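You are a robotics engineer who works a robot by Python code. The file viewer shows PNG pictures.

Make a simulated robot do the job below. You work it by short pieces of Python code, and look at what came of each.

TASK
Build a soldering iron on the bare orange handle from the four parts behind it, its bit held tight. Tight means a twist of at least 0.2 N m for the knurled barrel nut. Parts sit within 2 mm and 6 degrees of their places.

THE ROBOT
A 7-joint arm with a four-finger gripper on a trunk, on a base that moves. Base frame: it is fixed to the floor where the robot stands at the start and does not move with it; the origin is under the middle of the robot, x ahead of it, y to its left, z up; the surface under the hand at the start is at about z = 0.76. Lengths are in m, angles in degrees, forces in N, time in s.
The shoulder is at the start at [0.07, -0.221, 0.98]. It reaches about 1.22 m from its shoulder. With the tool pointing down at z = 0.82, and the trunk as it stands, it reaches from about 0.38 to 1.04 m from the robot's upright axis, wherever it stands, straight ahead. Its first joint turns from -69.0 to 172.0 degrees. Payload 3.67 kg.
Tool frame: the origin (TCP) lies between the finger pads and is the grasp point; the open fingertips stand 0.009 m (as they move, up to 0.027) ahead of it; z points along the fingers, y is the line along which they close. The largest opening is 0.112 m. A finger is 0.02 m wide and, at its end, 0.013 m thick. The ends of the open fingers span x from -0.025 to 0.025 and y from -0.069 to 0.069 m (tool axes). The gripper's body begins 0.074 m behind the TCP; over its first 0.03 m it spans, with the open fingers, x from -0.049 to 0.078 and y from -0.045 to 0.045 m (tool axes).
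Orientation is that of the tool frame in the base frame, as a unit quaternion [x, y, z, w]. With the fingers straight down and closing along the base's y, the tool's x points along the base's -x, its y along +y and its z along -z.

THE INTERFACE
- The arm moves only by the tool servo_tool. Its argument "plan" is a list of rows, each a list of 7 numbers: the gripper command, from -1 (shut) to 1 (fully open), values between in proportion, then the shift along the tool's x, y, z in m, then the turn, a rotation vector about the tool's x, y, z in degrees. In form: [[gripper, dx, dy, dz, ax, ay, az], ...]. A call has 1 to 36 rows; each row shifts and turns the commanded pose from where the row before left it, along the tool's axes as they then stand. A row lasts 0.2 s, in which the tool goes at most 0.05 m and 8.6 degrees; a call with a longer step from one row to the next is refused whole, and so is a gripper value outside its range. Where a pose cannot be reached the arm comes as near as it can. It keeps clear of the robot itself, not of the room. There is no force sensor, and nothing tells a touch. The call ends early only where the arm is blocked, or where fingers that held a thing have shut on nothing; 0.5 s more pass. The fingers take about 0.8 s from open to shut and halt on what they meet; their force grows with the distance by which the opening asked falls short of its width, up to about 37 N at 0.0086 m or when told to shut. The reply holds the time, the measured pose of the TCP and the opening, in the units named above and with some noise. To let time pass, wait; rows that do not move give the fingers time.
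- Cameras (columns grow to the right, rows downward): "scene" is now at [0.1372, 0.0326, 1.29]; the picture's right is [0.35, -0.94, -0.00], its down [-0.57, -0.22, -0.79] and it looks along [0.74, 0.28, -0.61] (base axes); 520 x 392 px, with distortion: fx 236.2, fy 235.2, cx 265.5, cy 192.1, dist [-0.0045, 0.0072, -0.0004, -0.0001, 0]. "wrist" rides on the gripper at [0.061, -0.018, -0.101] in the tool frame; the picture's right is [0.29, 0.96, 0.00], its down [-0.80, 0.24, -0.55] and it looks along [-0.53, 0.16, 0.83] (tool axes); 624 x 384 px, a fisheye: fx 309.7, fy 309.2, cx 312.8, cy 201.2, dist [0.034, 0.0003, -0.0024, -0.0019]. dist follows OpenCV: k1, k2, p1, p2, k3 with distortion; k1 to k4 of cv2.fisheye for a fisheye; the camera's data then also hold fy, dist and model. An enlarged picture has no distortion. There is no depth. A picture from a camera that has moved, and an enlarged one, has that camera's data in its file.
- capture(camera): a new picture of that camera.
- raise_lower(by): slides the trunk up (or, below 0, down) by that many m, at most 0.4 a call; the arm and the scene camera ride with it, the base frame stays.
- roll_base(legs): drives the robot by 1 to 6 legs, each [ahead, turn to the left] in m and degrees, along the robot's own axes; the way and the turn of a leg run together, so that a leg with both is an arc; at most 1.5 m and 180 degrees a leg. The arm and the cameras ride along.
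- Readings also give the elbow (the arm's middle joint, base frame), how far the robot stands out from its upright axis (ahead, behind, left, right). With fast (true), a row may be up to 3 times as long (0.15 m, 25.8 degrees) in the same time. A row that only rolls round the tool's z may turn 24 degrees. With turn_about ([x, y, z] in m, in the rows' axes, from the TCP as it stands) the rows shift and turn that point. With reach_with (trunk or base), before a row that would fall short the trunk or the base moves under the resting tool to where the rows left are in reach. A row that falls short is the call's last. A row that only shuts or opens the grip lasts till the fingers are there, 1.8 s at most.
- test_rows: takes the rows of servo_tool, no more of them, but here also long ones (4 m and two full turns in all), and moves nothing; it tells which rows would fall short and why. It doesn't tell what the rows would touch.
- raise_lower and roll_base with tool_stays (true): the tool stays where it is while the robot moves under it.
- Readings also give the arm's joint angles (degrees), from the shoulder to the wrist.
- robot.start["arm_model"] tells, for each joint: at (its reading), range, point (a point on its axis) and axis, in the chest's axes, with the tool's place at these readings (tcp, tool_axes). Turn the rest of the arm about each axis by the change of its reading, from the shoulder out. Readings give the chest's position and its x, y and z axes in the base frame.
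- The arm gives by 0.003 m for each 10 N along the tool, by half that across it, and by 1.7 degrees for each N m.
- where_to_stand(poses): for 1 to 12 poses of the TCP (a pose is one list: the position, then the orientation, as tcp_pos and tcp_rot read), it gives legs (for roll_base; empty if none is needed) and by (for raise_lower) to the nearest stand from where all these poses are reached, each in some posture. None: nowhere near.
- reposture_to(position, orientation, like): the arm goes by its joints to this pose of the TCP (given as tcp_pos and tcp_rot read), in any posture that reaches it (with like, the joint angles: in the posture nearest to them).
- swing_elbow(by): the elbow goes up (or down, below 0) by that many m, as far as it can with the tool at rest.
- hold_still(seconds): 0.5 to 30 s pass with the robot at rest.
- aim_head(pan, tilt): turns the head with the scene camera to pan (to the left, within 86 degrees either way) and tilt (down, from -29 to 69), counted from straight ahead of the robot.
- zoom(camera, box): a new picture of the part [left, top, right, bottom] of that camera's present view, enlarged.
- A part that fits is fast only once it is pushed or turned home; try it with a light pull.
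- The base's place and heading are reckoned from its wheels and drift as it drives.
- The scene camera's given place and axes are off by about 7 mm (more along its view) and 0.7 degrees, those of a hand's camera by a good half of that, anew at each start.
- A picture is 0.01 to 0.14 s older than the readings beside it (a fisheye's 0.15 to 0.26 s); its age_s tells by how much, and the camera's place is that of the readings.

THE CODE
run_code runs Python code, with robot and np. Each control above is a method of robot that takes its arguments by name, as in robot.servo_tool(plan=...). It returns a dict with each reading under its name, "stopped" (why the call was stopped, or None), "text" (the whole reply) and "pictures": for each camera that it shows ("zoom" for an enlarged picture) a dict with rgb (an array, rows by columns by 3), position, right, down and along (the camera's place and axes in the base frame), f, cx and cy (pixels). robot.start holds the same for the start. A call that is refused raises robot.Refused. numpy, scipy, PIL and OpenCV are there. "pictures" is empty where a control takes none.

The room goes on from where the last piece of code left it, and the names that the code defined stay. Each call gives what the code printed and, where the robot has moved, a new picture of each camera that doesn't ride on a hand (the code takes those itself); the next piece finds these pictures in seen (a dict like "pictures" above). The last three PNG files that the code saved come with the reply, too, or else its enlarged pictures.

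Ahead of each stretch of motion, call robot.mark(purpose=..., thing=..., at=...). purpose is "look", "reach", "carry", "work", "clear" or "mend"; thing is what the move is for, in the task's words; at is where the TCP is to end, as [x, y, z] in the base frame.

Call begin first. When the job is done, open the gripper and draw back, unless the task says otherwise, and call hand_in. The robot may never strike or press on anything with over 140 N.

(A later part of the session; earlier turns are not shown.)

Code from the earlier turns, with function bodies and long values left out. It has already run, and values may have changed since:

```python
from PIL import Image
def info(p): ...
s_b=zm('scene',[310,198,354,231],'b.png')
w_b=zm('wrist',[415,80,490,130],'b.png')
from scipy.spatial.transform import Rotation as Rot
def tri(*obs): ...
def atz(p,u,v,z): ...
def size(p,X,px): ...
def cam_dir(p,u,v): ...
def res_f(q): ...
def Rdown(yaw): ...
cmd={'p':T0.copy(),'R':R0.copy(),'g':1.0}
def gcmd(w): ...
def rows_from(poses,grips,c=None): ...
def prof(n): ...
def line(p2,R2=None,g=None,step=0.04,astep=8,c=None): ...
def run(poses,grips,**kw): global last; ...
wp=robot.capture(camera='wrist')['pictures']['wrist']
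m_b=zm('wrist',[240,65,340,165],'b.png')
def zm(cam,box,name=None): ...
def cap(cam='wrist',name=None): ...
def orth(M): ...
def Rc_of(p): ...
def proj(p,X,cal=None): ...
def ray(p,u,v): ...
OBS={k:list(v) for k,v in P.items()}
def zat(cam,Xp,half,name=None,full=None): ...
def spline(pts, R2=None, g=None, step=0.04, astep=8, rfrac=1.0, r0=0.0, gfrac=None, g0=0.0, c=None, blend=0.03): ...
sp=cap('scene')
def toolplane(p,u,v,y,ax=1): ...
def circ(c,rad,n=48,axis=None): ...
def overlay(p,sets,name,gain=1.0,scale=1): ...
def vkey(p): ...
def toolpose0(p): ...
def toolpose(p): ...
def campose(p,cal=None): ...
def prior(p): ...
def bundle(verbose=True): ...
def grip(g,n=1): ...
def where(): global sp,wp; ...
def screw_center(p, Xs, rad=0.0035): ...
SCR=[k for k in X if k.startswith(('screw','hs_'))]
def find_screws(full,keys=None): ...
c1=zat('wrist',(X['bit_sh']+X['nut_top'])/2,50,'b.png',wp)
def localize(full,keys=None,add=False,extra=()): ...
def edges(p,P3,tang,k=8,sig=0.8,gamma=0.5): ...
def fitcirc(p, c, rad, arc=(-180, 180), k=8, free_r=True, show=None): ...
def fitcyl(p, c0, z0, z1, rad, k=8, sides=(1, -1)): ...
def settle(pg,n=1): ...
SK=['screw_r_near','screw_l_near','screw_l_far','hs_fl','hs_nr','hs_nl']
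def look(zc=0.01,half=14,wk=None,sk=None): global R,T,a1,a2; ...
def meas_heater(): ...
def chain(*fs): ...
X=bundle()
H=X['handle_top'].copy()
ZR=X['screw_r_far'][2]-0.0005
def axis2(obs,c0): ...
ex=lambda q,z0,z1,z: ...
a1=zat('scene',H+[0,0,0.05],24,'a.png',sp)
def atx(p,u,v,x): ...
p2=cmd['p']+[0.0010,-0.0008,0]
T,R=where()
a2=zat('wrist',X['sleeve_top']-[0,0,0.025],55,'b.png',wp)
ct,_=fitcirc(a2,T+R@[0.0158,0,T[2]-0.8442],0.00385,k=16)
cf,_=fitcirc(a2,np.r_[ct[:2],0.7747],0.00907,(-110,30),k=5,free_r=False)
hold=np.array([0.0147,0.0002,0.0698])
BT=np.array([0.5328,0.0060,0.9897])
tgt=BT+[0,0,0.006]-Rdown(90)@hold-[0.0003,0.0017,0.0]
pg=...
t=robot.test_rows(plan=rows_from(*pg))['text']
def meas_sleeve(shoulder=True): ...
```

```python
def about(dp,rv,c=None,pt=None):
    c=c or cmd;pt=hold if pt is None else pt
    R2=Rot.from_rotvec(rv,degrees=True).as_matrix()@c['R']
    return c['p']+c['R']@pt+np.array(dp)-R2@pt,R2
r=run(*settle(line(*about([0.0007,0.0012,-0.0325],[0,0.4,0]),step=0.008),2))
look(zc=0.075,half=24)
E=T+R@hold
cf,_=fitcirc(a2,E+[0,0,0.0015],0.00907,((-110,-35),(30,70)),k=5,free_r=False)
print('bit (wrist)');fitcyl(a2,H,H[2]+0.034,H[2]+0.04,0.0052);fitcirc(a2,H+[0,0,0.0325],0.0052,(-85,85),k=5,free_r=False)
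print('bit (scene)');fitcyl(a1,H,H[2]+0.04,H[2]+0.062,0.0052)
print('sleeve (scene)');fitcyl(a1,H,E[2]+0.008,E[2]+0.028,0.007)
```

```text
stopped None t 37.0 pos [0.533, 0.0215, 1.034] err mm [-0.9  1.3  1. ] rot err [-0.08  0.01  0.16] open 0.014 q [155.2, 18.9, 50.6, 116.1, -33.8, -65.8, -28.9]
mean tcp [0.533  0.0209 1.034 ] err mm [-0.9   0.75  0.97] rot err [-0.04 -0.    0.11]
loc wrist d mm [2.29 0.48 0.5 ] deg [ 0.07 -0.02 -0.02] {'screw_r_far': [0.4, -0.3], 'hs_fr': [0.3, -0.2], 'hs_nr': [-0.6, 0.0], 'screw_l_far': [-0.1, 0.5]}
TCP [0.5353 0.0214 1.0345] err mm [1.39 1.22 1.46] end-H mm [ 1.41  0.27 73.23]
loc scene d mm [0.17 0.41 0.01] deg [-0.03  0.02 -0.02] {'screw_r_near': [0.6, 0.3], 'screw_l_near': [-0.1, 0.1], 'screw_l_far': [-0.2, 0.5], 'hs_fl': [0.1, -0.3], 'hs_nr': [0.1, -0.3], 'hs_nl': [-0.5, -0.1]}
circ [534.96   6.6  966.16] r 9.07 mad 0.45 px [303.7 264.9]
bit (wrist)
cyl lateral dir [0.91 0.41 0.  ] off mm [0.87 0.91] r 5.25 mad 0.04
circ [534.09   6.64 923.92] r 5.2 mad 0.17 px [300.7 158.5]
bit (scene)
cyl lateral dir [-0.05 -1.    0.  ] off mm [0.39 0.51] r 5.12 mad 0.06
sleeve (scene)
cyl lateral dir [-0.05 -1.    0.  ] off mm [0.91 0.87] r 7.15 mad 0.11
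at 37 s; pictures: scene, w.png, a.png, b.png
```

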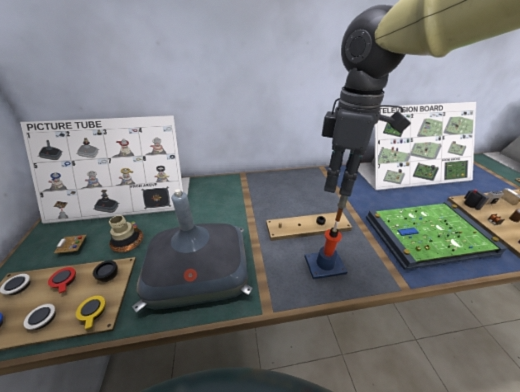

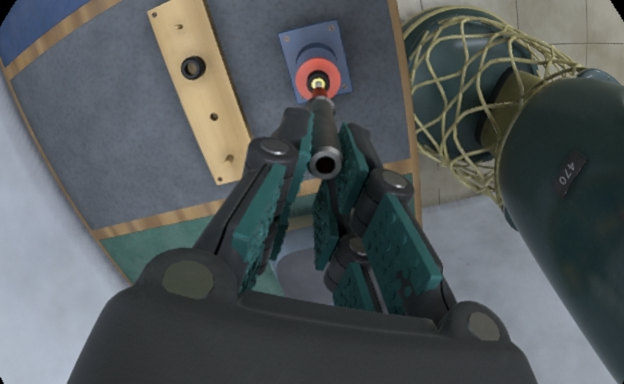

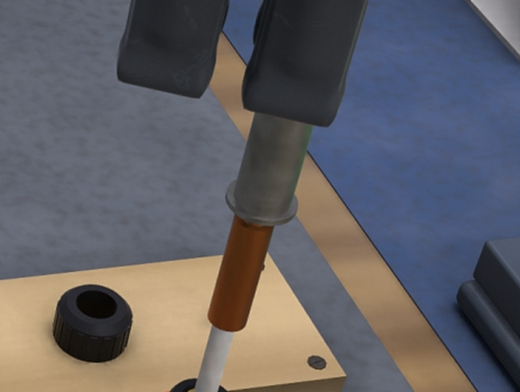

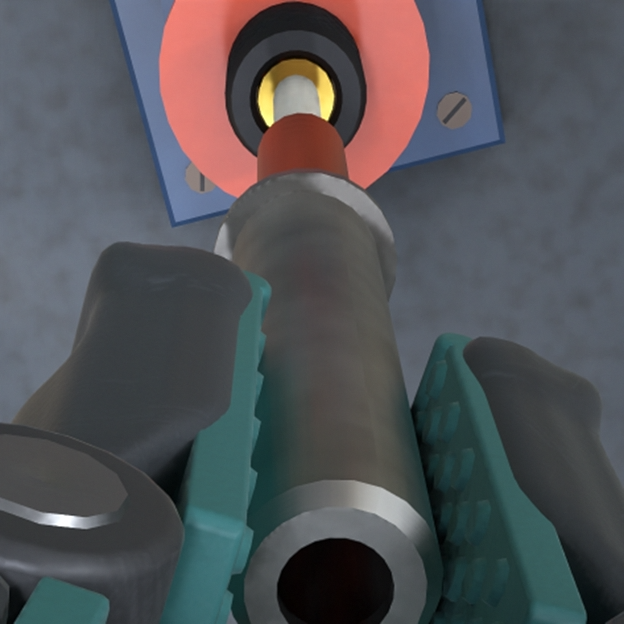

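```python
pg=chain(lambda c:line(c['p']+[-0.0005,0.0004,-0.003],step=0.002,c=c),lambda c:line(c['p']+[0,0,-0.008],step=0.0035,c=c))
r=run(*settle(pg,1))
look(zc=0.065,half=24)
```

```text
stopped None t 38.5 pos [0.5343, 0.0205, 1.0219] err mm [ 0.9 -0.1 -0.1] rot err [-0.08  0.17  0.16] open 0.014 q [154.7, 18.6, 50.1, 116.7, -34.2, -64.7, -28.7]
mean tcp [0.5339 0.0209 1.0221] err mm [0.51 0.32 0.09] rot err [-0.08  0.12  0.12]
loc wrist d mm [0.21 0.09 0.55] deg [ 0.05  0.02 -0.05] {'screw_r_far': [0.5, -0.4], 'hs_fr': [0.1, 0.0], 'hs_nr': [-0.4, -0.1], 'screw_l_far': [-0.1, 0.4]}
TCP [0.5341 0.021  1.0226] err mm [0.72 0.41 0.63] end-H mm [ 0.05 -0.2  61.42]
loc scene d mm [0.23 0.33 0.13] deg [-0.03  0.03 -0.01] {'screw_r_near': [0.6, 0.3], 'screw_l_near': [-0.2, 0.1], 'screw_l_far': [-0.2, 0.5], 'hs_fl': [-0.1, -0.1], 'hs_nr': [-0.0, -0.2], 'hs_nl': [-0.1, -0.5]}
at 39 s; pictures: scene, w.png, a.png, b.png
```

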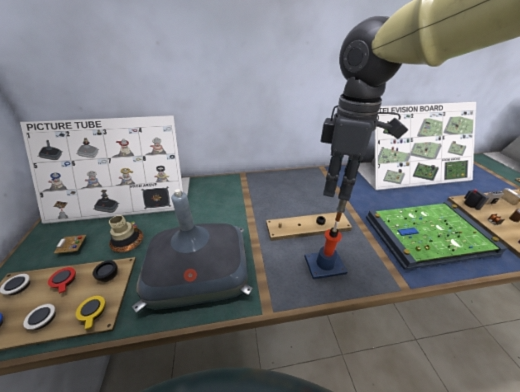

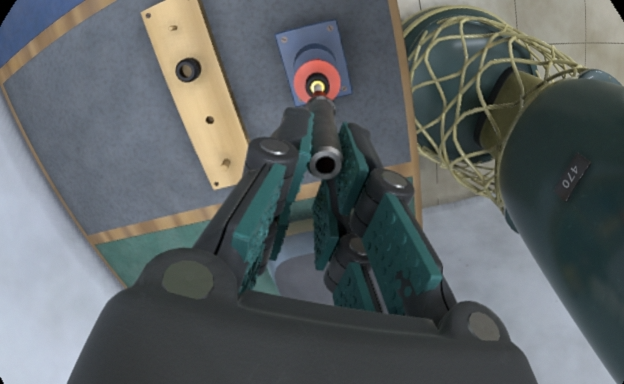

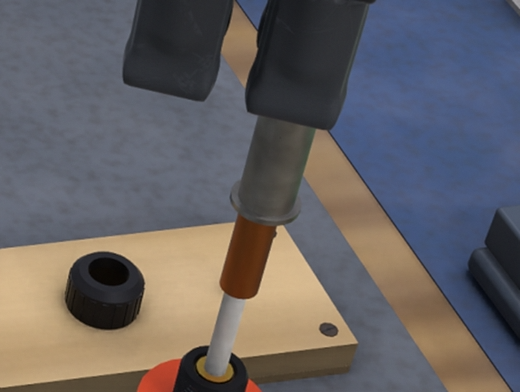

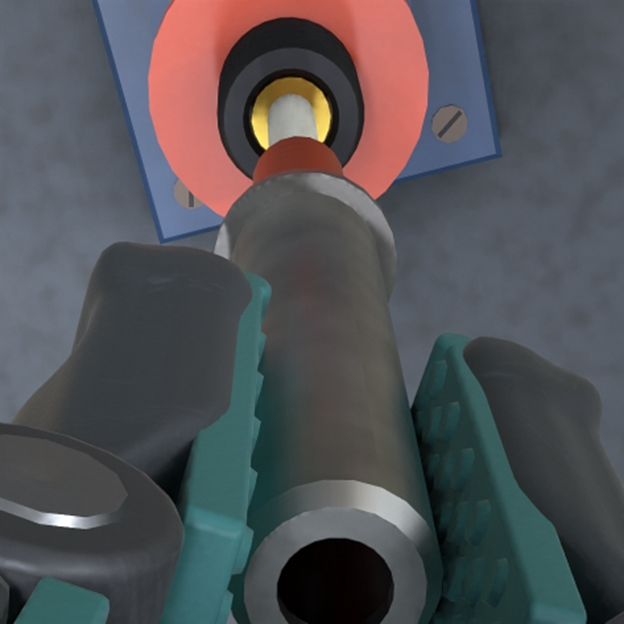

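```python
pg=chain(lambda c:line(c['p']+[0,0,-0.054],step=0.010,c=c),lambda c:line(c['p']+[0,0,-0.0085],step=0.004,c=c))
r=run(*settle(pg,1))
WK=['screw_r_far','hs_fr','hs_nr']
look(zc=0.015,half=16)
```

```text
stopped None t 41.2 pos [0.5341, 0.0234, 0.9606] err mm [0.7 2.8 1.1] rot err [-0.08  0.17  0.16] open 0.014 q [151.8, 16.6, 47.9, 120.1, -37.5, -58.0, -26.4]
mean tcp [0.534  0.0235 0.9607] err mm [0.58 2.88 1.22] rot err [-0.1   0.14  0.12]
loc wrist d mm [-0.18 -0.56 -0.56] deg [-0.01  0.01 -0.07] {'screw_r_far': [0.1, -0.2], 'hs_fr': [-0.1, -0.1], 'hs_nr': [0.0, 0.2]}
TCP [0.5338 0.0229 0.9602] err mm [0.4  2.32 0.65] end-H mm [-0.3   1.61 -1.04]
loc scene d mm [ 0.24  0.43 -0.05] deg [-0.03  0.02 -0.02] {'screw_r_near': [0.6, 0.3], 'screw_l_near': [-0.1, -0.0], 'screw_l_far': [-0.2, 0.5], 'hs_fl': [-0.0, -0.0], 'hs_nr': [0.0, -0.4], 'hs_nl': [-0.3, -0.3]}
at 41 s; pictures: scene, w.png, a.png, b.png
```

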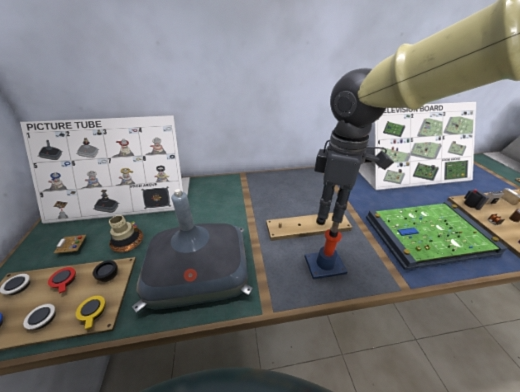

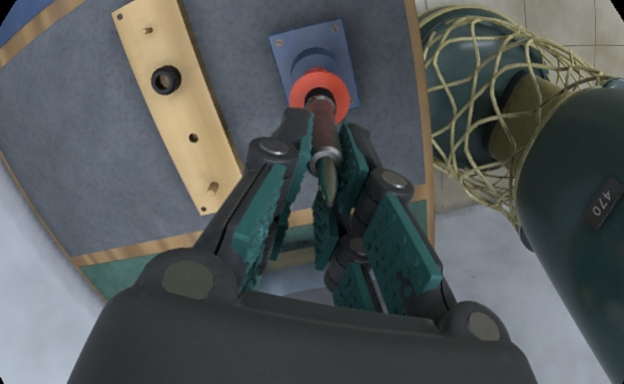

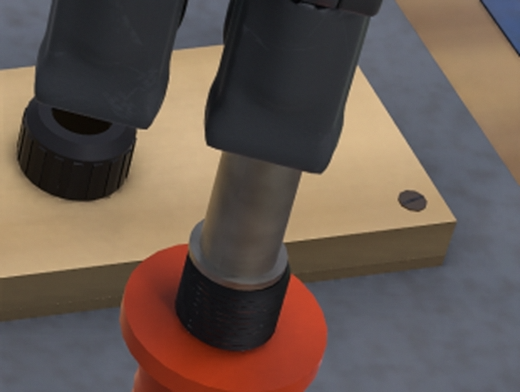

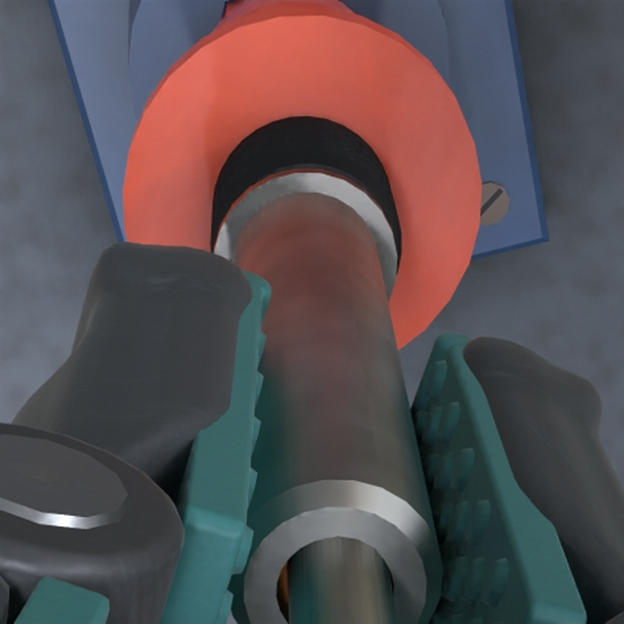

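```python
k1=zm('wrist',[120,220,280,380],'a.png')
k2=zm('wrist',[400,260,524,384],'b.png')
k3=zat('scene',T+[0,0,0.075],36,'c.png',sp)
```

```text
at 41 s; pictures: a.png, b.png, c.png
```

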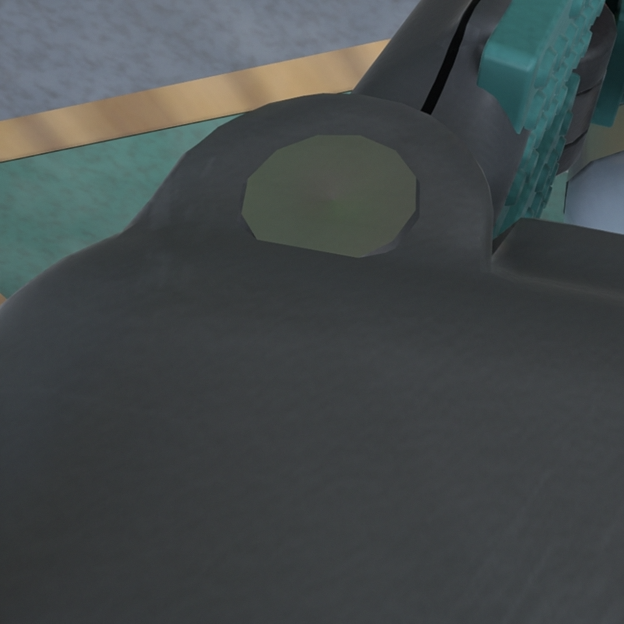

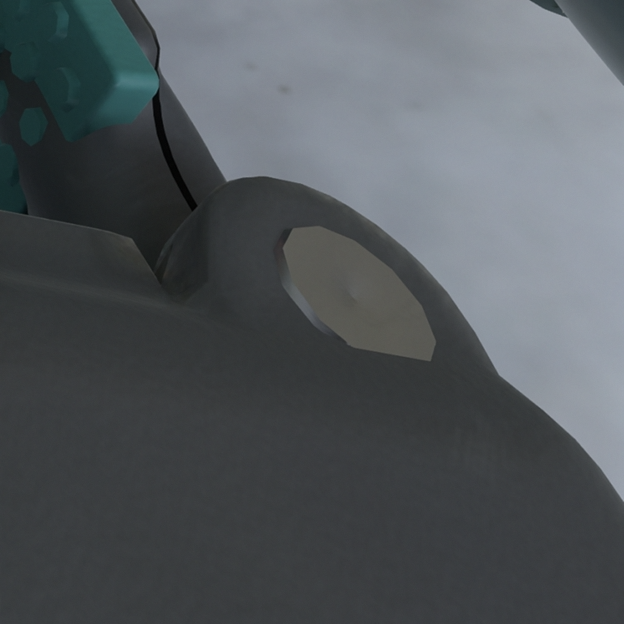

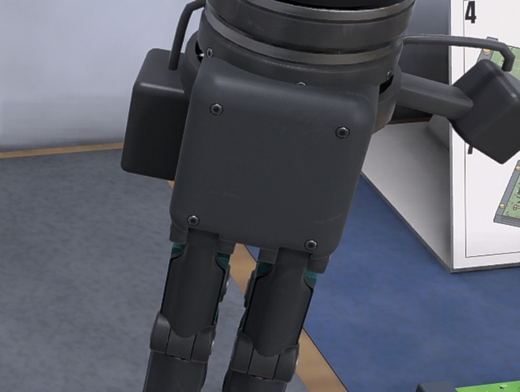

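```python
for y0 in (0.018,0.02,0.022,0.024,0.026):
    print(y0,toolplane(k1,332,196,-y0),toolplane(k2,358,290,y0))
for x0 in (0.024,0.026,0.028):
    print('x',x0,'boss top',toolplane(k1,335,93,x0,0),toolplane(k2,290,182,x0,0),'palm',toolplane(k1,521,218,x0,0),toolplane(k2,131,238,x0,0))
for uv in ((168,226),(335,262),(193,220),(311,245),(216,109),(343,132)): print('body',uv,R.T@(atx(k3,*uv,T[0]-0.044)-T))
for uv in ((121,172),(170,180),(145,50)): print('box',uv,R.T@(atx(k3,*uv,T[0]-0.015)-T))
N=X['nut_top'].copy()
for p in (m_b,c1,w_b,s_b):
    print('--');fitcirc(p,N,0.0076,k=4);fitcirc(p,N,0.011,k=4)
overlay(s_b,[circ(N,0.0076),circ(N,0.011),circ(N-[0,0,0.003],0.014),circ(np.r_[N[:2],ZR],0.014)],'a.png',1.8,2)
overlay(c1,[circ(N,0.0076),circ(N,0.011),circ(N-[0,0,0.003],0.014),circ(np.r_[N[:2],ZR],0.014),circ(N-[0,0,0.004],0.0076)],'b.png',1.8,3)
Image.open('b.png').crop((1100,1150,1700,1700)).save('b.png')
overlay(m_b,[circ(N,0.0076),circ(N,0.011),circ(N-[0,0,0.003],0.014),circ(np.r_[N[:2],ZR],0.010),circ(N-[0,0,0.004],0.0076)],'c.png',2.2,4)
Image.open('c.png').crop((1600,1680,2280,2380)).save('c.png')
```

```text
0.018 [ 0.0722 -0.018  -0.1128] [ 0.0342  0.018  -0.0828]
0.02 [ 0.063  -0.02   -0.1056] [ 0.0325  0.02   -0.0815]
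0.022 [ 0.0537 -0.022  -0.0983] [ 0.0309  0.022  -0.0802]
0.024 [ 0.0445 -0.024  -0.0911] [ 0.0293  0.024  -0.079 ]
0.026 [ 0.0352 -0.026  -0.0839] [ 0.0277  0.026  -0.0777]
x 0.024 boss top [ 0.024  -0.0307 -0.068 ] [ 0.024   0.0301 -0.0678] palm [ 0.024  -0.0187 -0.0742] [ 0.024   0.0165 -0.0742]
x 0.026 boss top [ 0.026  -0.0302 -0.0699] [ 0.026   0.0276 -0.0697] palm [ 0.026  -0.0188 -0.0758] [ 0.026   0.0147 -0.0758]
x 0.028 boss top [ 0.028  -0.0296 -0.0719] [ 0.028   0.0252 -0.0717] palm [ 0.028  -0.0188 -0.0774] [ 0.028   0.0129 -0.0774]
body (168, 226) [-0.0267  0.0448 -0.0833]
body (335, 262) [ 0.0272  0.0448 -0.0831]
body (193, 220) [-0.0192  0.0448 -0.0876]
body (311, 245) [ 0.0187  0.0448 -0.0876]
body (216, 109) [-0.0192  0.0452 -0.1296]
body (343, 132) [ 0.0188  0.0452 -0.1297]
box (121, 172) [-0.0484  0.0157 -0.0827]
box (170, 180) [-0.031   0.0158 -0.0834]
box (145, 50) [-0.047   0.0162 -0.131 ]
--
circ [672.74  45.41 790.6 ] r 7.62 mad 0.1 px [483.9 526. ]
circ [672.74  45.45 790.6 ] r 11.02 mad 0.07 px [483.9 526.2]
--
circ [672.56  45.38 790.6 ] r 7.61 mad 0.09 px [448.8 479.5]
circ [673.04  45.76 790.6 ] r 11.35 mad 0.64 px [446.7 480.6]
--
circ [672.7   45.17 790.6 ] r 7.6 mad 0.12 px [430.3 309.1]
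circ [672.8  45.7 790.6] r 11.29 mad 0.58 px [431.9 310.1]
--
circ [672.57  45.65 790.6 ] r 7.55 mad 0.09 px [134.1 240.1]
circ [672.53  45.64 790.6 ] r 11.05 mad 0.13 px [134.1 240.3]
at 41 s; pictures: a.png, b.png, c.png
```

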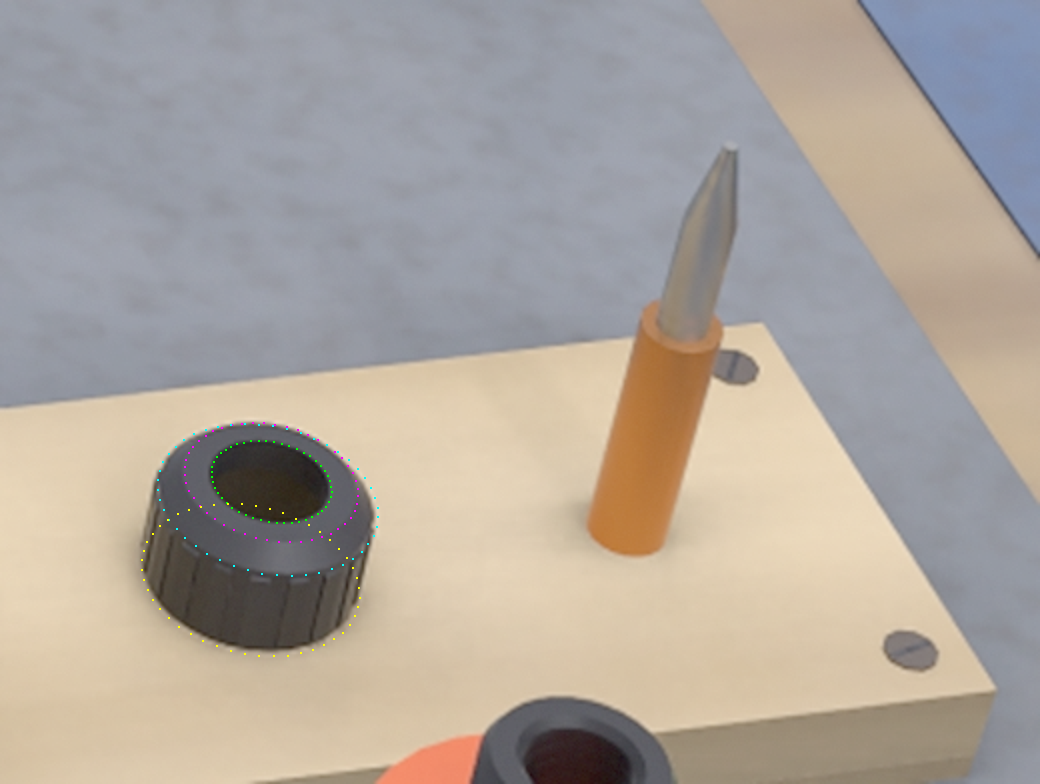

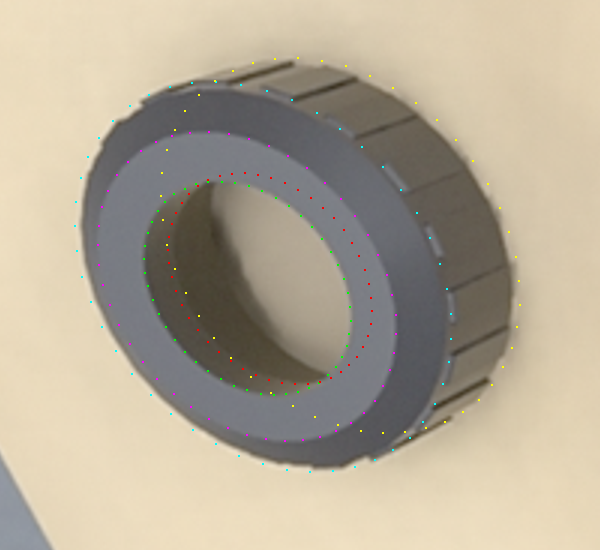

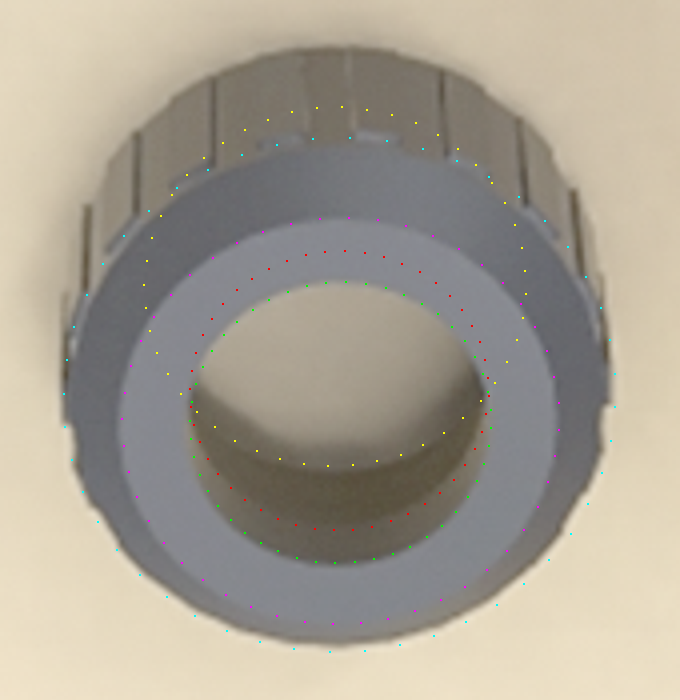

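```python
print(last['text'])
for sgn in (1,-1):
    for stp in (20,8):
        n=15 if stp==20 else 36
        t=robot.test_rows(plan=[[0,0,0,0,0,0,sgn*stp]]*n)
        print(sgn*stp,{k:v for k,v in t.items() if k!='pictures'})
```

```text
clock: 41.2
tcp_pos: [0.5341, 0.0234, 0.9606]
tcp_rot: [0.708, -0.706, -0.003, 0.004]
opening: 0.014
joint angles: [151.8, 16.6, 47.9, 120.1, -37.5, -58.0, -26.4]
elbow: [0.3314, -0.3445, 1.4158]
joints allow a turn about the tool's z of: [230.0, -170.0]
trunk travel left (down, up): [-0.428, 0.412]
robot x, y, heading: [-0.0013, -0.0018, 0.1]
stands out: [0.598, 0.28, 0.3, 0.432]
chest position: [-0.0003, 0.0, 0.9806]
chest axes: [[1.0, 0.0, -0.0001], [0.0, 1.0, 0.0002], [0.0001, -0.0002, 1.0]]
head pan, tilt: [20.8, 37.6]
20 {'stopped': None, 'text': 'would fall short: row 13, 14, 15 (row 13: joint 1, 7 at its end (1 is at the shoulder); short by 0.002 m and 21.0 degrees; another posture of the arm reaches the last pose; with reach_with the robot looks for a place from which the rows are in reach)', 'would fall short': 'row 13, 14, 15 (row 13: joint 1, 7 at its end (1 is at the shoulder); short by 0.002 m and 21.0 degrees; another posture of the arm reaches the last pose; with reach_with the robot looks for a place from which the rows are in reach)'}
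8 {'stopped': None, 'text': 'would fall short: row 31, 32, 33, 34, 35, 36 (row 31: joint 1, 7 at its end (1 is at the shoulder); short by 0.001 m and 7.0 degrees; another posture of the arm reaches the last pose; with reach_with the robot looks for a place from which the rows are in reach)', 'would fall short': 'row 31, 32, 33, 34, 35, 36 (row 31: joint 1, 7 at its end (1 is at the shoulder); short by 0.001 m and 7.0 degrees; another posture of the arm reaches the last pose; with reach_with the robot looks for a place from which the rows are in reach)'}
-20 {'stopped': None, 'text': 'would fall short: row 10, 11, 12, 13, 14, 15 (row 10: joint 6, 7 at its end (1 is at the shoulder); short by 0.001 m and 19.0 degrees; another posture of the arm reaches the last pose; with reach_with the robot looks for a place from which the rows are in reach)', 'would fall short': 'row 10, 11, 12, 13, 14, 15 (row 10: joint 6, 7 at its end (1 is at the shoulder); short by 0.001 m and 19.0 degrees; another posture of the arm reaches the last pose; with reach_with the robot looks for a place from which the rows are in reach)'}
-8 {'stopped': None, 'text': 'would fall short: row 23, 24, 25, 26, 27, 28, 29, 30, 31, 32, 33, 34, 35, 36 (row 23: joint 6, 7 at its end (1 is at the shoulder); short by 0.001 m and 4.0 degrees; another posture of the arm reaches the last pose; with reach_with the robot looks for a place from which the rows are in reach)', 'would fall short': 'row 23, 24, 25, 26, 27, 28, 29, 30, 31, 32, 33, 34, 35, 36 (row 23: joint 6, 7 at its end (1 is at the shoulder); short by 0.001 m and 4.0 degrees; another posture of the arm reaches the last pose; with reach_with the robot looks for a place from which the rows are in reach)'}
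at 41 s; pictures: scene
```

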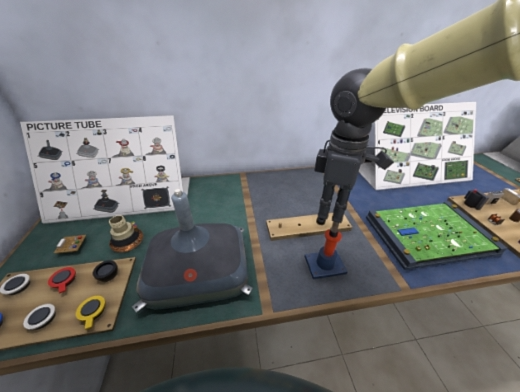

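```python
p2=cmd['p']+[0.0002,-0.0012,-0.0008]
r=run([(p2,cmd['R'])],[-1.0])
robot.mark(purpose='clear',thing='steel sleeve',at=(p2+[0.005,0.05,0]).tolist())
r=grip(gcmd(0.030))
gn=np.array([0.6726-0.0005,0.0454-0.0012,0.8094+0.012])
robot.mark(purpose='reach',thing='knurled barrel nut',at=[0.6726,0.0454,0.8094])
pg=spline([cmd['p']+[0,0.055,0.004],[gn[0],gn[1],0.90],gn],Rdown(205),gcmd(0.042),step=0.03,astep=8.5,r0=0.13,rfrac=0.95,g0=0.0,gfrac=0.3,blend=[0.028,0.05])
print(np.array([np.r_[p,Rot.from_matrix(R_@Rdown(90).T).as_rotvec(degrees=True)[2]] for p,R_ in pg[0]]))
t=robot.test_rows(plan=rows_from(*pg))['text'];print(t)
if 'every row' in t:
    r=run(*settle(pg,2))
    T,R=where()
    for k in SCR: print(k,proj(wp,X[k]).round())
    a2=zat('wrist',N,65,'b.png',wp)
    localize(sp,['screw_l_far','hs_fl','hs_nr','hs_nl','screw_l_near'])
    a1=zat('scene',H+[0,0,0.045],26,'a.png',sp)
```

```text
stopped None t 41.7 pos [0.5348, 0.0216, 0.9592] err mm [1.2 2.2 0.5] rot err [-0.08  0.17  0.  ] open 0.014 q [151.8, 16.7, 47.8, 120.1, -37.6, -57.9, -26.4]
stopped None t 42.5 pos [0.5339, 0.0224, 0.9566] err mm [ 0.3  3.  -2.1] rot err [-0.24  0.17  0.  ] open 0.0306 q [151.7, 16.7, 47.8, 120.2, -37.6, -57.8, -26.4]
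[[  0.5336   0.0255   0.9591  -0.    ]
 [  0.5336   0.0376   0.96    -0.    ]
 [  0.534    0.0528   0.9609  -0.    ]
 [  0.54     0.0662   0.9593   7.5603]
 [  0.5533   0.0697   0.9537  15.6203]
 [  0.567    0.0671   0.9476  23.6803]
 [  0.5806   0.0642   0.9414  31.7403]
 [  0.5942   0.0612   0.9353  39.8003]
 [  0.6078   0.0582   0.9291  47.8604]
 [  0.6214   0.0553   0.923   55.9204]
 [  0.6348   0.0523   0.9165  63.9803]
 [  0.6471   0.0496   0.908   72.0403]
 [  0.6576   0.0474   0.8973  80.1003]
 [  0.6653   0.0457   0.8843  88.1603]
 [  0.6701   0.0446   0.8699  96.2203]
 [  0.6719   0.0442   0.8549 104.2803]
 [  0.6721   0.0442   0.8397 112.3402]
 [  0.6721   0.0442   0.8275 115.    ]
 [  0.6721   0.0442   0.8214 115.    ]]
every row is in reach
stopped None t 46.8 pos [0.6731, 0.0455, 0.8225] err mm [1.  1.3 1.1] rot err [-0.02  0.11  0.18] open 0.0424 q [120.0, 20.5, 61.0, 105.8, -65.7, -67.5, -132.1]
mean tcp [0.6727 0.0461 0.8225] err mm [0.61 1.86 1.08] rot err [-0.05  0.12  0.18]
screw_r_far [461. 132.]
screw_r_near [427. 209.]
hs_fl [191. 265.]
hs_nl [195. 305.]
hs_nr [275. 318.]
screw_l_near [ 74. 151.]
screw_l_far [64. 70.]
hs_fr [283. 280.]
loc scene d mm [ 0.25  0.16 -0.39] deg [-0.02  0.    0.01] {'screw_l_far': [0.0, 0.3], 'hs_fl': [0.1, -0.0], 'hs_nr': [0.3, -0.2], 'hs_nl': [-0.4, 0.0], 'screw_l_near': [-0.0, -0.1]}
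at 47 s; pictures: scene, w.png, b.png, a.png
```

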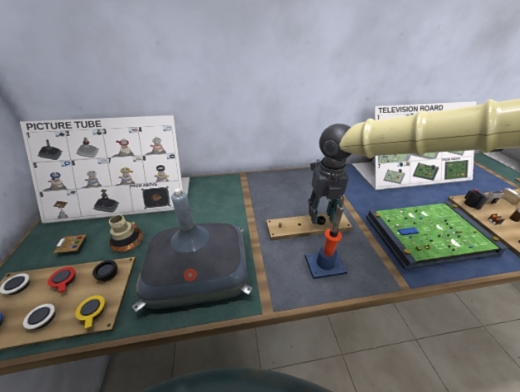

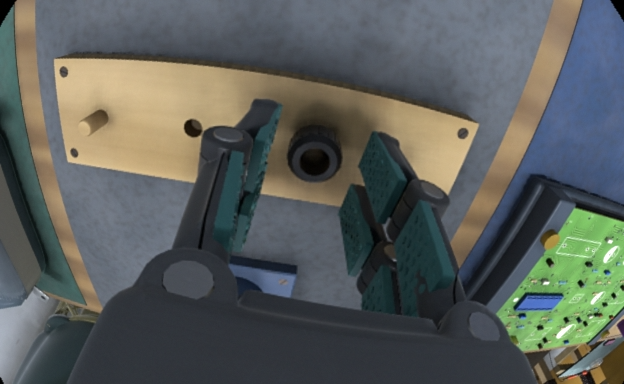

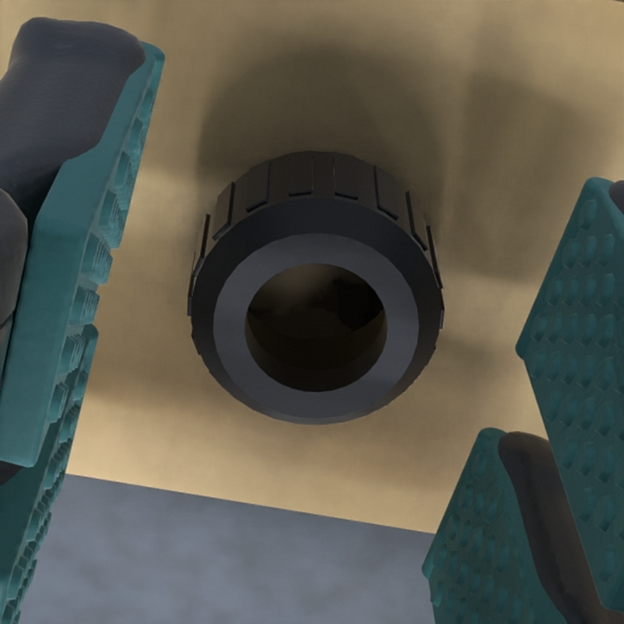

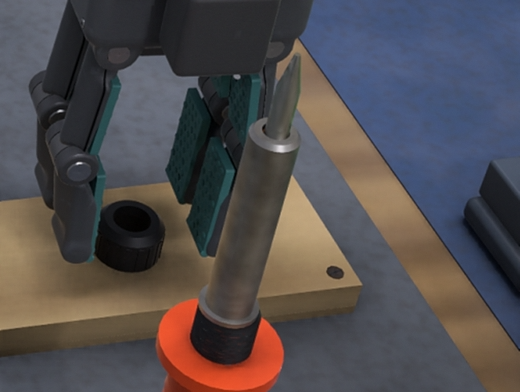

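```python
print(last['elbow'],last['joints allow a turn about the tool\'s z of'])
T,R=localize(wp,['screw_r_far','screw_l_far','screw_l_near','hs_fr'],add=True);print(T,T-cmd['p'])
cn,_=fitcirc(a2,atz(a2,316,327,N[2]),0.0076,k=4)
OBS['nut_top']=[(m_b,483.9,526.),(c1,448.8,479.5),(w_b,430.3,309.1),(s_b,134.1,240.1),(a2,*proj(a2,cn))]
X=bundle()
H=X['handle_top'].copy();N=X['nut_top'].copy();ZR=X['screw_r_far'][2]-0.0005
T,R=toolpose(wp);print('T',T,T-cmd['p'],'nut in tool',R.T@(N-T),'nut h',N[2]-ZR)
print('tips',toolplane(a2,590,179,0.0212),toolplane(a2,515,350,0.0212),toolplane(a2,481,430,0.0212),toolplane(a2,422,572,0.0212),toolplane(a2,165,54,0.0247,0))
localize(sp,['screw_l_far','hs_fl','hs_nr','hs_nl','screw_l_near','screw_r_near'])
print('bit tip',atx(a1,298,55,H[0])-H)
fitcirc(a1,X['flange'],0.0191,((-130,-60),(60,130)),k=6)
fitcirc(a1,H+[0,0,0.0015],0.00907,(-90,90),k=4,free_r=False)
fitcirc(a1,H+[0,0,0.071],0.006,(-100,100),k=4)
fitcyl(a1,H,H[2]+0.01,H[2]+0.06,0.0071)
overlay(a1,[circ(H,0.00907),circ(H+[0,0,0.0015],0.00907),circ(H+[0,0,0.071],0.006),circ(X['flange'],0.0191)],'a.png',1.3,2)
```

```text
[0.5095, -0.372, 1.2138] [260.0, -40.0]
loc wrist d mm [-0.01  0.69 -1.83] deg [ 0.13  0.03 -0.02] {'screw_r_far': [-0.5, 0.5], 'screw_l_far': [0.2, -0.2], 'screw_l_near': [-0.9, -0.1], 'hs_fr': [1.2, -0.3]}
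[0.6727 0.0467 0.8207] [ 0.0006  0.0025 -0.0007]
circ [672.8   45.72 790.6 ] r 7.62 mad 0.1 px [315.5 329. ]
cal {'wrist': array([ 0.0037, -0.0016, -0.0063, -0.0005, -0.0004,  0.0024]), 'scene': array([-0.0139, -0.0074, -0.0026, -0.0116, -0.0091,  0.001 ])} sd [0.0003 0.0002 0.0006 0.0009 0.0009 0.0015 0.0012 0.0015 0.0015 0.0019
 0.0019 0.0018]
[[ 0.0003  0.0002  0.0001  0.0006 -0.0002 -0.0004]
 [-0.0008  0.001   0.0007 -0.0007  0.0004 -0.0007]
 [-0.0003 -0.0001 -0.0002  0.0009  0.0001  0.0003]
 [-0.0006 -0.0002 -0.      0.0005  0.0001  0.0005]
 [ 0.0007 -0.0001  0.0001 -0.0004  0.     -0.0001]
 [-0.0001  0.0001 -0.0016  0.0008  0.0001  0.0001]
 [ 0.0003 -0.0002  0.0028 -0.0002  0.0009 -0.0002]
 [ 0.0004 -0.0002 -0.0039  0.0001 -0.0005  0.0002]]
sleeve_top [0.6079 0.1551 0.8449] [(0.4, 0.8), (-0.3, -0.2), (-0.0, 0.7), (-0.0, 0.1)]
sleeve_bot [0.6076 0.1552 0.7752] [(-0.9, -1.7), (-1.3, -0.3), (0.6, -0.5)]
heat_top [0.6385 0.1038 0.84  ] [(-0.4, 0.1), (0.0, 1.8), (1.3, -0.1), (0.0, -1.0), (-0.2, 0.4)]
heat_col [0.6385 0.1037 0.777 ] [(-1.1, -1.0), (0.1, 1.1), (-0.1, -1.5), (0.7, 0.3), (-0.2, -0.2)]
nut_top [0.6729 0.0452 0.7911] [(0.2, -0.0), (-0.0, 0.4), (0.7, 0.3), (0.2, 0.7), (0.5, -0.0)]
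bit_tip [0.6999 0.0002 0.8403] [(0.2, -0.7), (-0.4, -0.7), (0.5, 0.3), (0.1, -0.0), (-0.1, -0.0)]
bit_sh [0.7    0.0002 0.8103] [(-0.2, -0.2), (-0.2, -0.6), (-0.0, 0.2), (0.1, 0.0)]
handle_top [0.5334 0.0063 0.8922] [(0.4, -0.5), (0.1, 0.4), (-0.5, -0.4), (-0.2, 0.4)]
screw_r_far [ 0.7371 -0.0093  0.7745] [(-0.4, -0.2), (-0.1, 0.8), (-0.4, -0.3), (0.0, -0.2), (0.1, 0.0), (-0.3, 0.1)]
screw_r_near [ 0.6905 -0.0368  0.7745] [(0.2, 0.7), (0.3, 0.5), (-0.1, 0.2), (-0.0, 0.1), (0.1, -0.1)]
hs_fl [0.5373 0.0505 0.7706] [(0.1, -0.1), (0.3, -0.7), (0.2, 0.2), (-0.2, 0.1), (0.1, -0.1), (-0.1, -0.6), (-0.1, 0.1)]
hs_nl [0.4925 0.024  0.7706] [(-0.2, -0.1), (0.2, 0.1), (0.0, -0.2), (0.0, 0.1), (0.0, -0.1)]
hs_nr [ 0.5294 -0.0382  0.7706] [(0.3, 0.2), (-0.0, 0.0), (0.2, 0.1), (-0.5, 0.2), (-0.3, -0.0), (0.2, 0.0)]
screw_l_near [0.5708 0.1649 0.7745] [(-0.2, -0.0), (-0.2, -0.3), (0.0, -0.0), (-0.4, 0.1)]
screw_l_far [0.6173 0.1925 0.7745] [(0.1, -0.1), (-0.1, -0.1), (0.3, -0.1), (0.1, 0.2), (-0.0, -0.1), (0.1, -0.1)]
hs_fr [ 0.5742 -0.0115  0.7706] [(0.4, 0.0), (-0.2, -0.4), (0.2, 0.3), (0.2, 0.2), (0.0, 0.0), (0.3, -0.2)]
flange [0.5334 0.0062 0.8761] [(-0.0, -0.5), (0.2, 0.6), (0.2, 0.2), (-0.4, -0.2), (-0.5, 0.2)]
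T [0.6726 0.0462 0.8209] [ 0.0005  0.002  -0.0005] nut in tool [-0.0001  0.001   0.0298] nut h 0.017073149114190556
tips [0.0252 0.0212 0.0251] [0.0054 0.0212 0.0258] [-0.0048  0.0212  0.0258] [-0.0244  0.0212  0.0253] [ 0.0247 -0.0213  0.0264]
loc scene d mm [ 0.21  0.37 -0.15] deg [-0.02  0.01 -0.03] {'screw_l_far': [-0.2, 0.4], 'hs_fl': [-0.1, -0.1], 'hs_nr': [0.1, -0.4], 'hs_nl': [-0.4, -0.1], 'screw_l_near': [0.1, -0.0], 'screw_r_near': [0.6, 0.3]}
bit tip [0.     0.0004 0.0977]
circ [533.01   6.31 876.14] r 19.09 mad 0.1 px [220.2 342.6]
circ [531.47   7.26 893.67] r 9.07 mad 0.18 px [227.2 305.8]
circ [532.72   5.48 963.17] r 5.28 mad 0.32 px [281.5 131.7]
cyl lateral dir [-0.05 -1.    0.  ] off mm [-0.8 -0.9] r 7.22 mad 0.1
at 47 s; pictures: a.png
```

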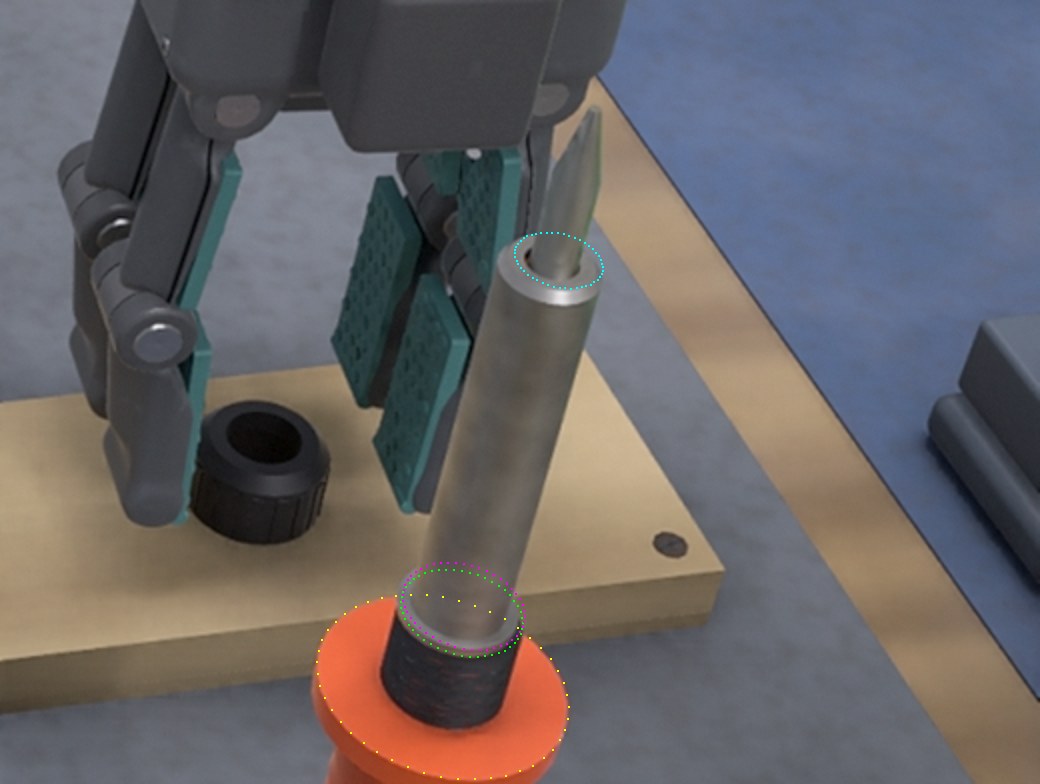

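```python
p2=cmd['p']+cmd['R']@[-0.0001,0.0009,0.0118]
pg=line(p2,g=gcmd(0.034),step=0.006)
r=run(pg[0]+[pg[0][-1]]*2,pg[1]+[pg[1][-1],-1.0])
where()
T,R=localize(wp,['screw_r_far','screw_l_far','screw_l_near']);print(T,T-cmd['p'])
a2=zat('wrist',N,65,'b.png',wp)
cn,_=fitcirc(a2,N,0.0076,k=12)
print('nut in tool',R.T@(cn-T))
localize(sp,['screw_l_far','hs_fl','hs_nr','hs_nl','screw_l_near','screw_r_near'])
a1=zat('scene',N+[0,0,0.0],16,'a.png',sp)
```

```text
stopped None t 48.1 pos [0.6736, 0.0455, 0.8099] err mm [1.2 2.2 0.3] rot err [0.09 0.14 0.07] open 0.0247 q [119.5, 20.4, 60.3, 105.9, -66.3, -66.6, -131.9]
mean tcp [0.6728 0.0445 0.8108] err mm [0.44 1.19 1.19] rot err [0.   0.13 0.09]
loc wrist d mm [ 0.7   0.68 -0.65] deg [0.01 0.   0.03] {'screw_r_far': [-0.0, -0.1], 'screw_l_far': [-0.0, -0.0], 'screw_l_near': [0.0, 0.1]}
[0.6735 0.0452 0.8101] [0.0011 0.0019 0.0005]
circ [673.02  44.83 791.11] r 7.65 mad 0.1 px [317.3 319.7]
nut in tool [-0.0006  0.0002  0.019 ]
loc scene d mm [ 0.13  0.46 -0.08] deg [-0.02  0.01 -0.03] {'screw_l_far': [-0.1, 0.4], 'hs_fl': [-0.3, -0.2], 'hs_nr': [0.2, -0.2], 'hs_nl': [-0.5, -0.2], 'screw_l_near': [0.1, -0.0], 'screw_r_near': [0.5, 0.2]}
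at 48 s; pictures: scene, w.png, b.png, a.png
```

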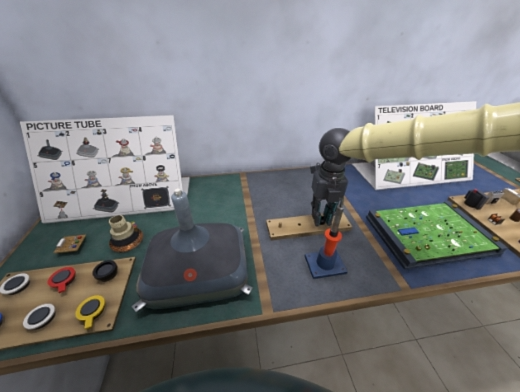

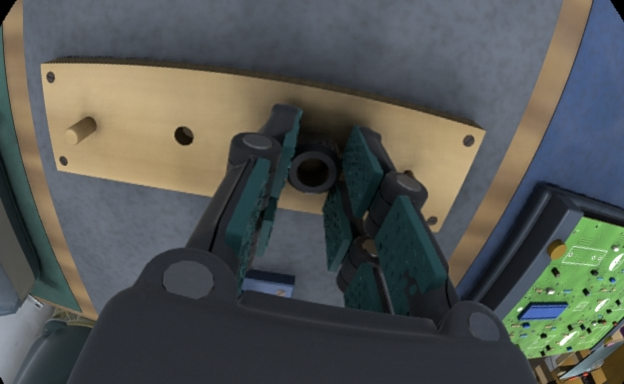

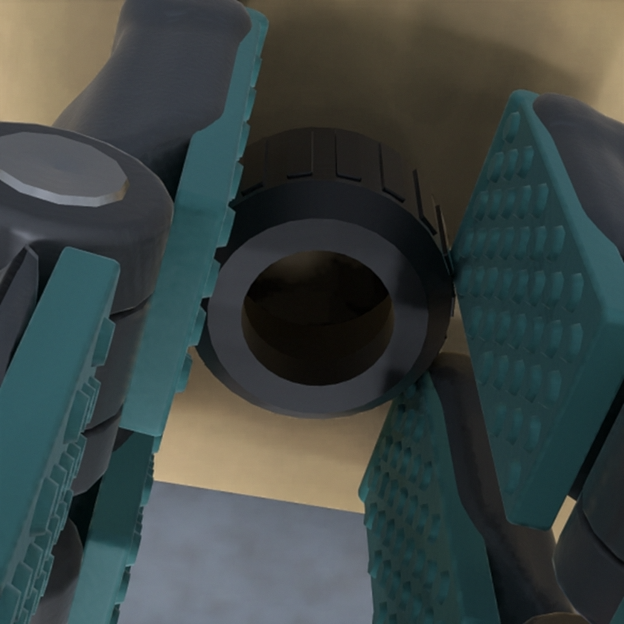

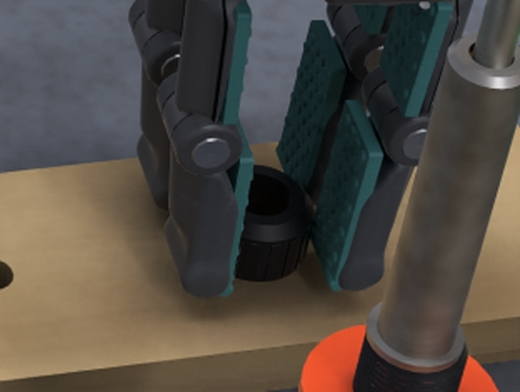

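```python
hold=np.array([-0.0004,0.0001,0.0357])
BT=H+[-0.0002,0.0005,0.098]
tgt=BT+[0,0,0.005]-cmd['R']@hold-[0.0005,0.0015,0.0]
robot.mark(purpose='carry',thing='knurled barrel nut over the sleeve',at=[tgt[0],tgt[1],H[2]+0.032])
pg=chain(lambda c:spline([c['p']+[0,0,0.14],tgt+[0.06,0.015,0.018],tgt+[0,0,0.018],tgt+[0,0,0.003]],step=0.032,blend=[0.075,0.04,0.015],c=c),lambda c:line(tgt,c=c))
t=robot.test_rows(plan=rows_from(*pg))['text'];print(t)
if 'every row' in t:
    r=run(*settle(pg,2))
    T,R=where()
    for k in SCR: print(k,proj(wp,X[k]).round())
    localize(sp,SK)
    a2=zat('wrist',T+R@hold,70,'b.png',wp)
    a1=zat('scene',H+[0,0,0.09],24,'a.png',sp)
    print(last['elbow'],last['joints allow a turn about the tool\'s z of'])
```

```text
every row is in reach
stopped None t 51.2 pos [0.5335, 0.0065, 1.0316] err mm [0.5 1.  0.7] rot err [0.09 0.14 0.07] open 0.0247 q [137.0, 29.9, 71.3, 117.2, -50.7, -79.8, -128.3]
mean tcp [0.5334 0.0071 1.0309] err mm [0.45 1.58 0.03] rot err [0.04 0.17 0.12]
screw_r_far [446. -35.]
screw_r_near [435.   8.]
hs_fl [287.  49.]
hs_nl [280.  91.]
hs_nr [339. 102.]
screw_l_near [228. -35.]
screw_l_far [236. -80.]
hs_fr [349.  61.]
loc scene d mm [ 0.32  0.28 -0.09] deg [-0.02  0.02 -0.02] {'screw_r_near': [0.5, 0.3], 'screw_l_near': [0.1, -0.0], 'screw_l_far': [-0.3, 0.5], 'hs_fl': [-0.2, -0.1], 'hs_nr': [0.0, -0.1], 'hs_nl': [-0.1, -0.4]}
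[0.3973, -0.4479, 1.3148] [340.0, -50.0]
at 51 s; pictures: scene, w.png, b.png, a.png
```

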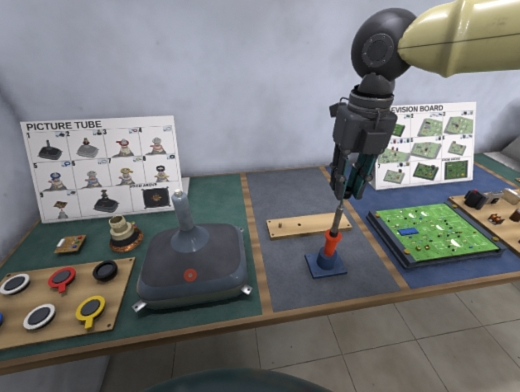

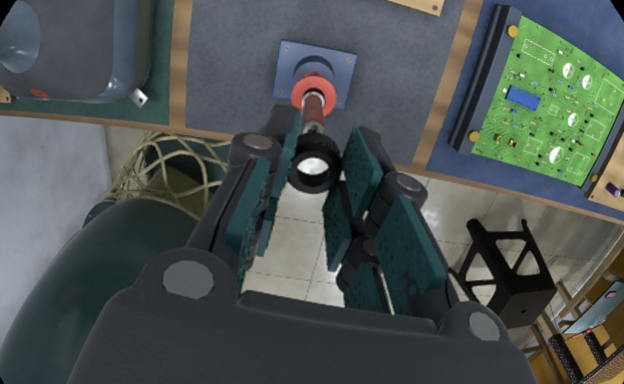

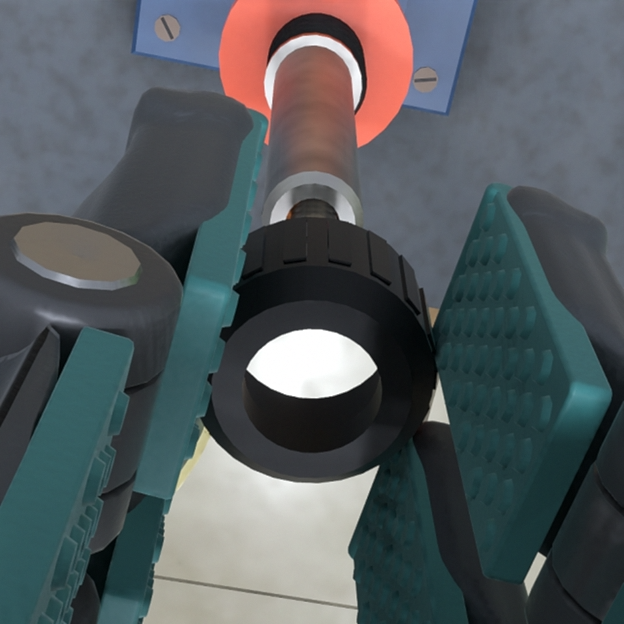

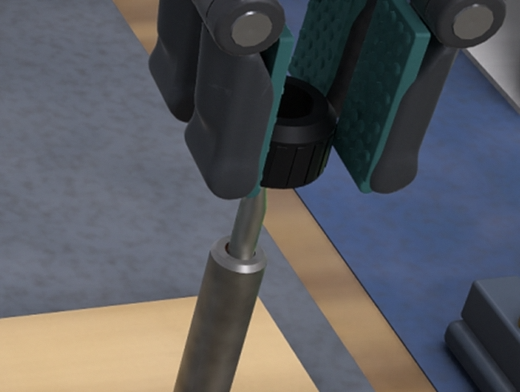

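```python
WK=['hs_fl','hs_nl','hs_nr','hs_fr']
T,R=localize(wp,WK);print(T,T-cmd['p'])
E=T+R@hold
print('nut');cn,_=fitcirc(a2,E+[0,0,0.017],0.0076,k=10);print(R.T@(cn-T))
print('sleeve top');cs,_=fitcirc(a2,atz(a2,315,222,H[2]+0.0705),0.00585,(-80,80),k=4,free_r=False)
print('sleeve flange');fitcirc(a2,atz(a2,315,80,H[2]+0.0015),0.00907,(-100,100),k=4,free_r=False)
print('orange flange');fitcirc(a2,X['flange'],0.0191,((-130,-60),(60,110)),k=5,free_r=False)
print('scene');fitcyl(a1,H,H[2]+0.04,H[2]+0.065,0.0071)
fitcirc(a1,E,0.0135,(-30,80),k=5,free_r=False)
fitcirc(a1,cs,0.00585,(-110,110),k=3,free_r=False)
overlay(a2,[circ(cn,0.0076),circ(cs,0.00585),circ(cs,0.00385),circ(cn-[0,0,0.017],0.0135)],'b.png',1.5,1)
overlay(a1,[circ(cn,0.0076),circ(cs,0.00585,24),circ(cn-[0,0,0.017],0.0135)],'a.png',1.8,2)
```

```text
loc wrist d mm [-0.1  -0.09 -0.15] deg [-0.01  0.    0.01] {'hs_fl': [-0.0, -0.0], 'hs_nl': [-0.2, -0.3], 'hs_nr': [0.9, 0.1], 'hs_fr': [-0.7, 0.2]}
[0.5333 0.007  1.0307] [ 0.0004  0.0015 -0.0001]
nut
circ [ 532.97    6.86 1012.05] r 7.67 mad 0.09 px [311.6 392.2]
[-0.0004  0.      0.0187]
sleeve top
circ [533.11   6.98 962.67] r 5.85 mad 0.28 px [312.  223.3]
sleeve flange
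circ [533.16   6.98 893.67] r 9.07 mad 0.12 px [312.6  84.9]
orange flange
circ [533.2    6.25 876.14] r 19.1 mad 0.19 px [315.5  62.1]
scene
cyl lateral dir [-0.05 -1.    0.  ] off mm [-0.59 -0.58] r 7.15 mad 0.05
circ [532.2    6.75 995.05] r 13.5 mad 0.07 px [266.5 154.1]
circ [533.28   6.89 962.67] r 5.85 mad 0.21 px [239.5 249.8]
at 51 s; pictures: b.png, a.png
```

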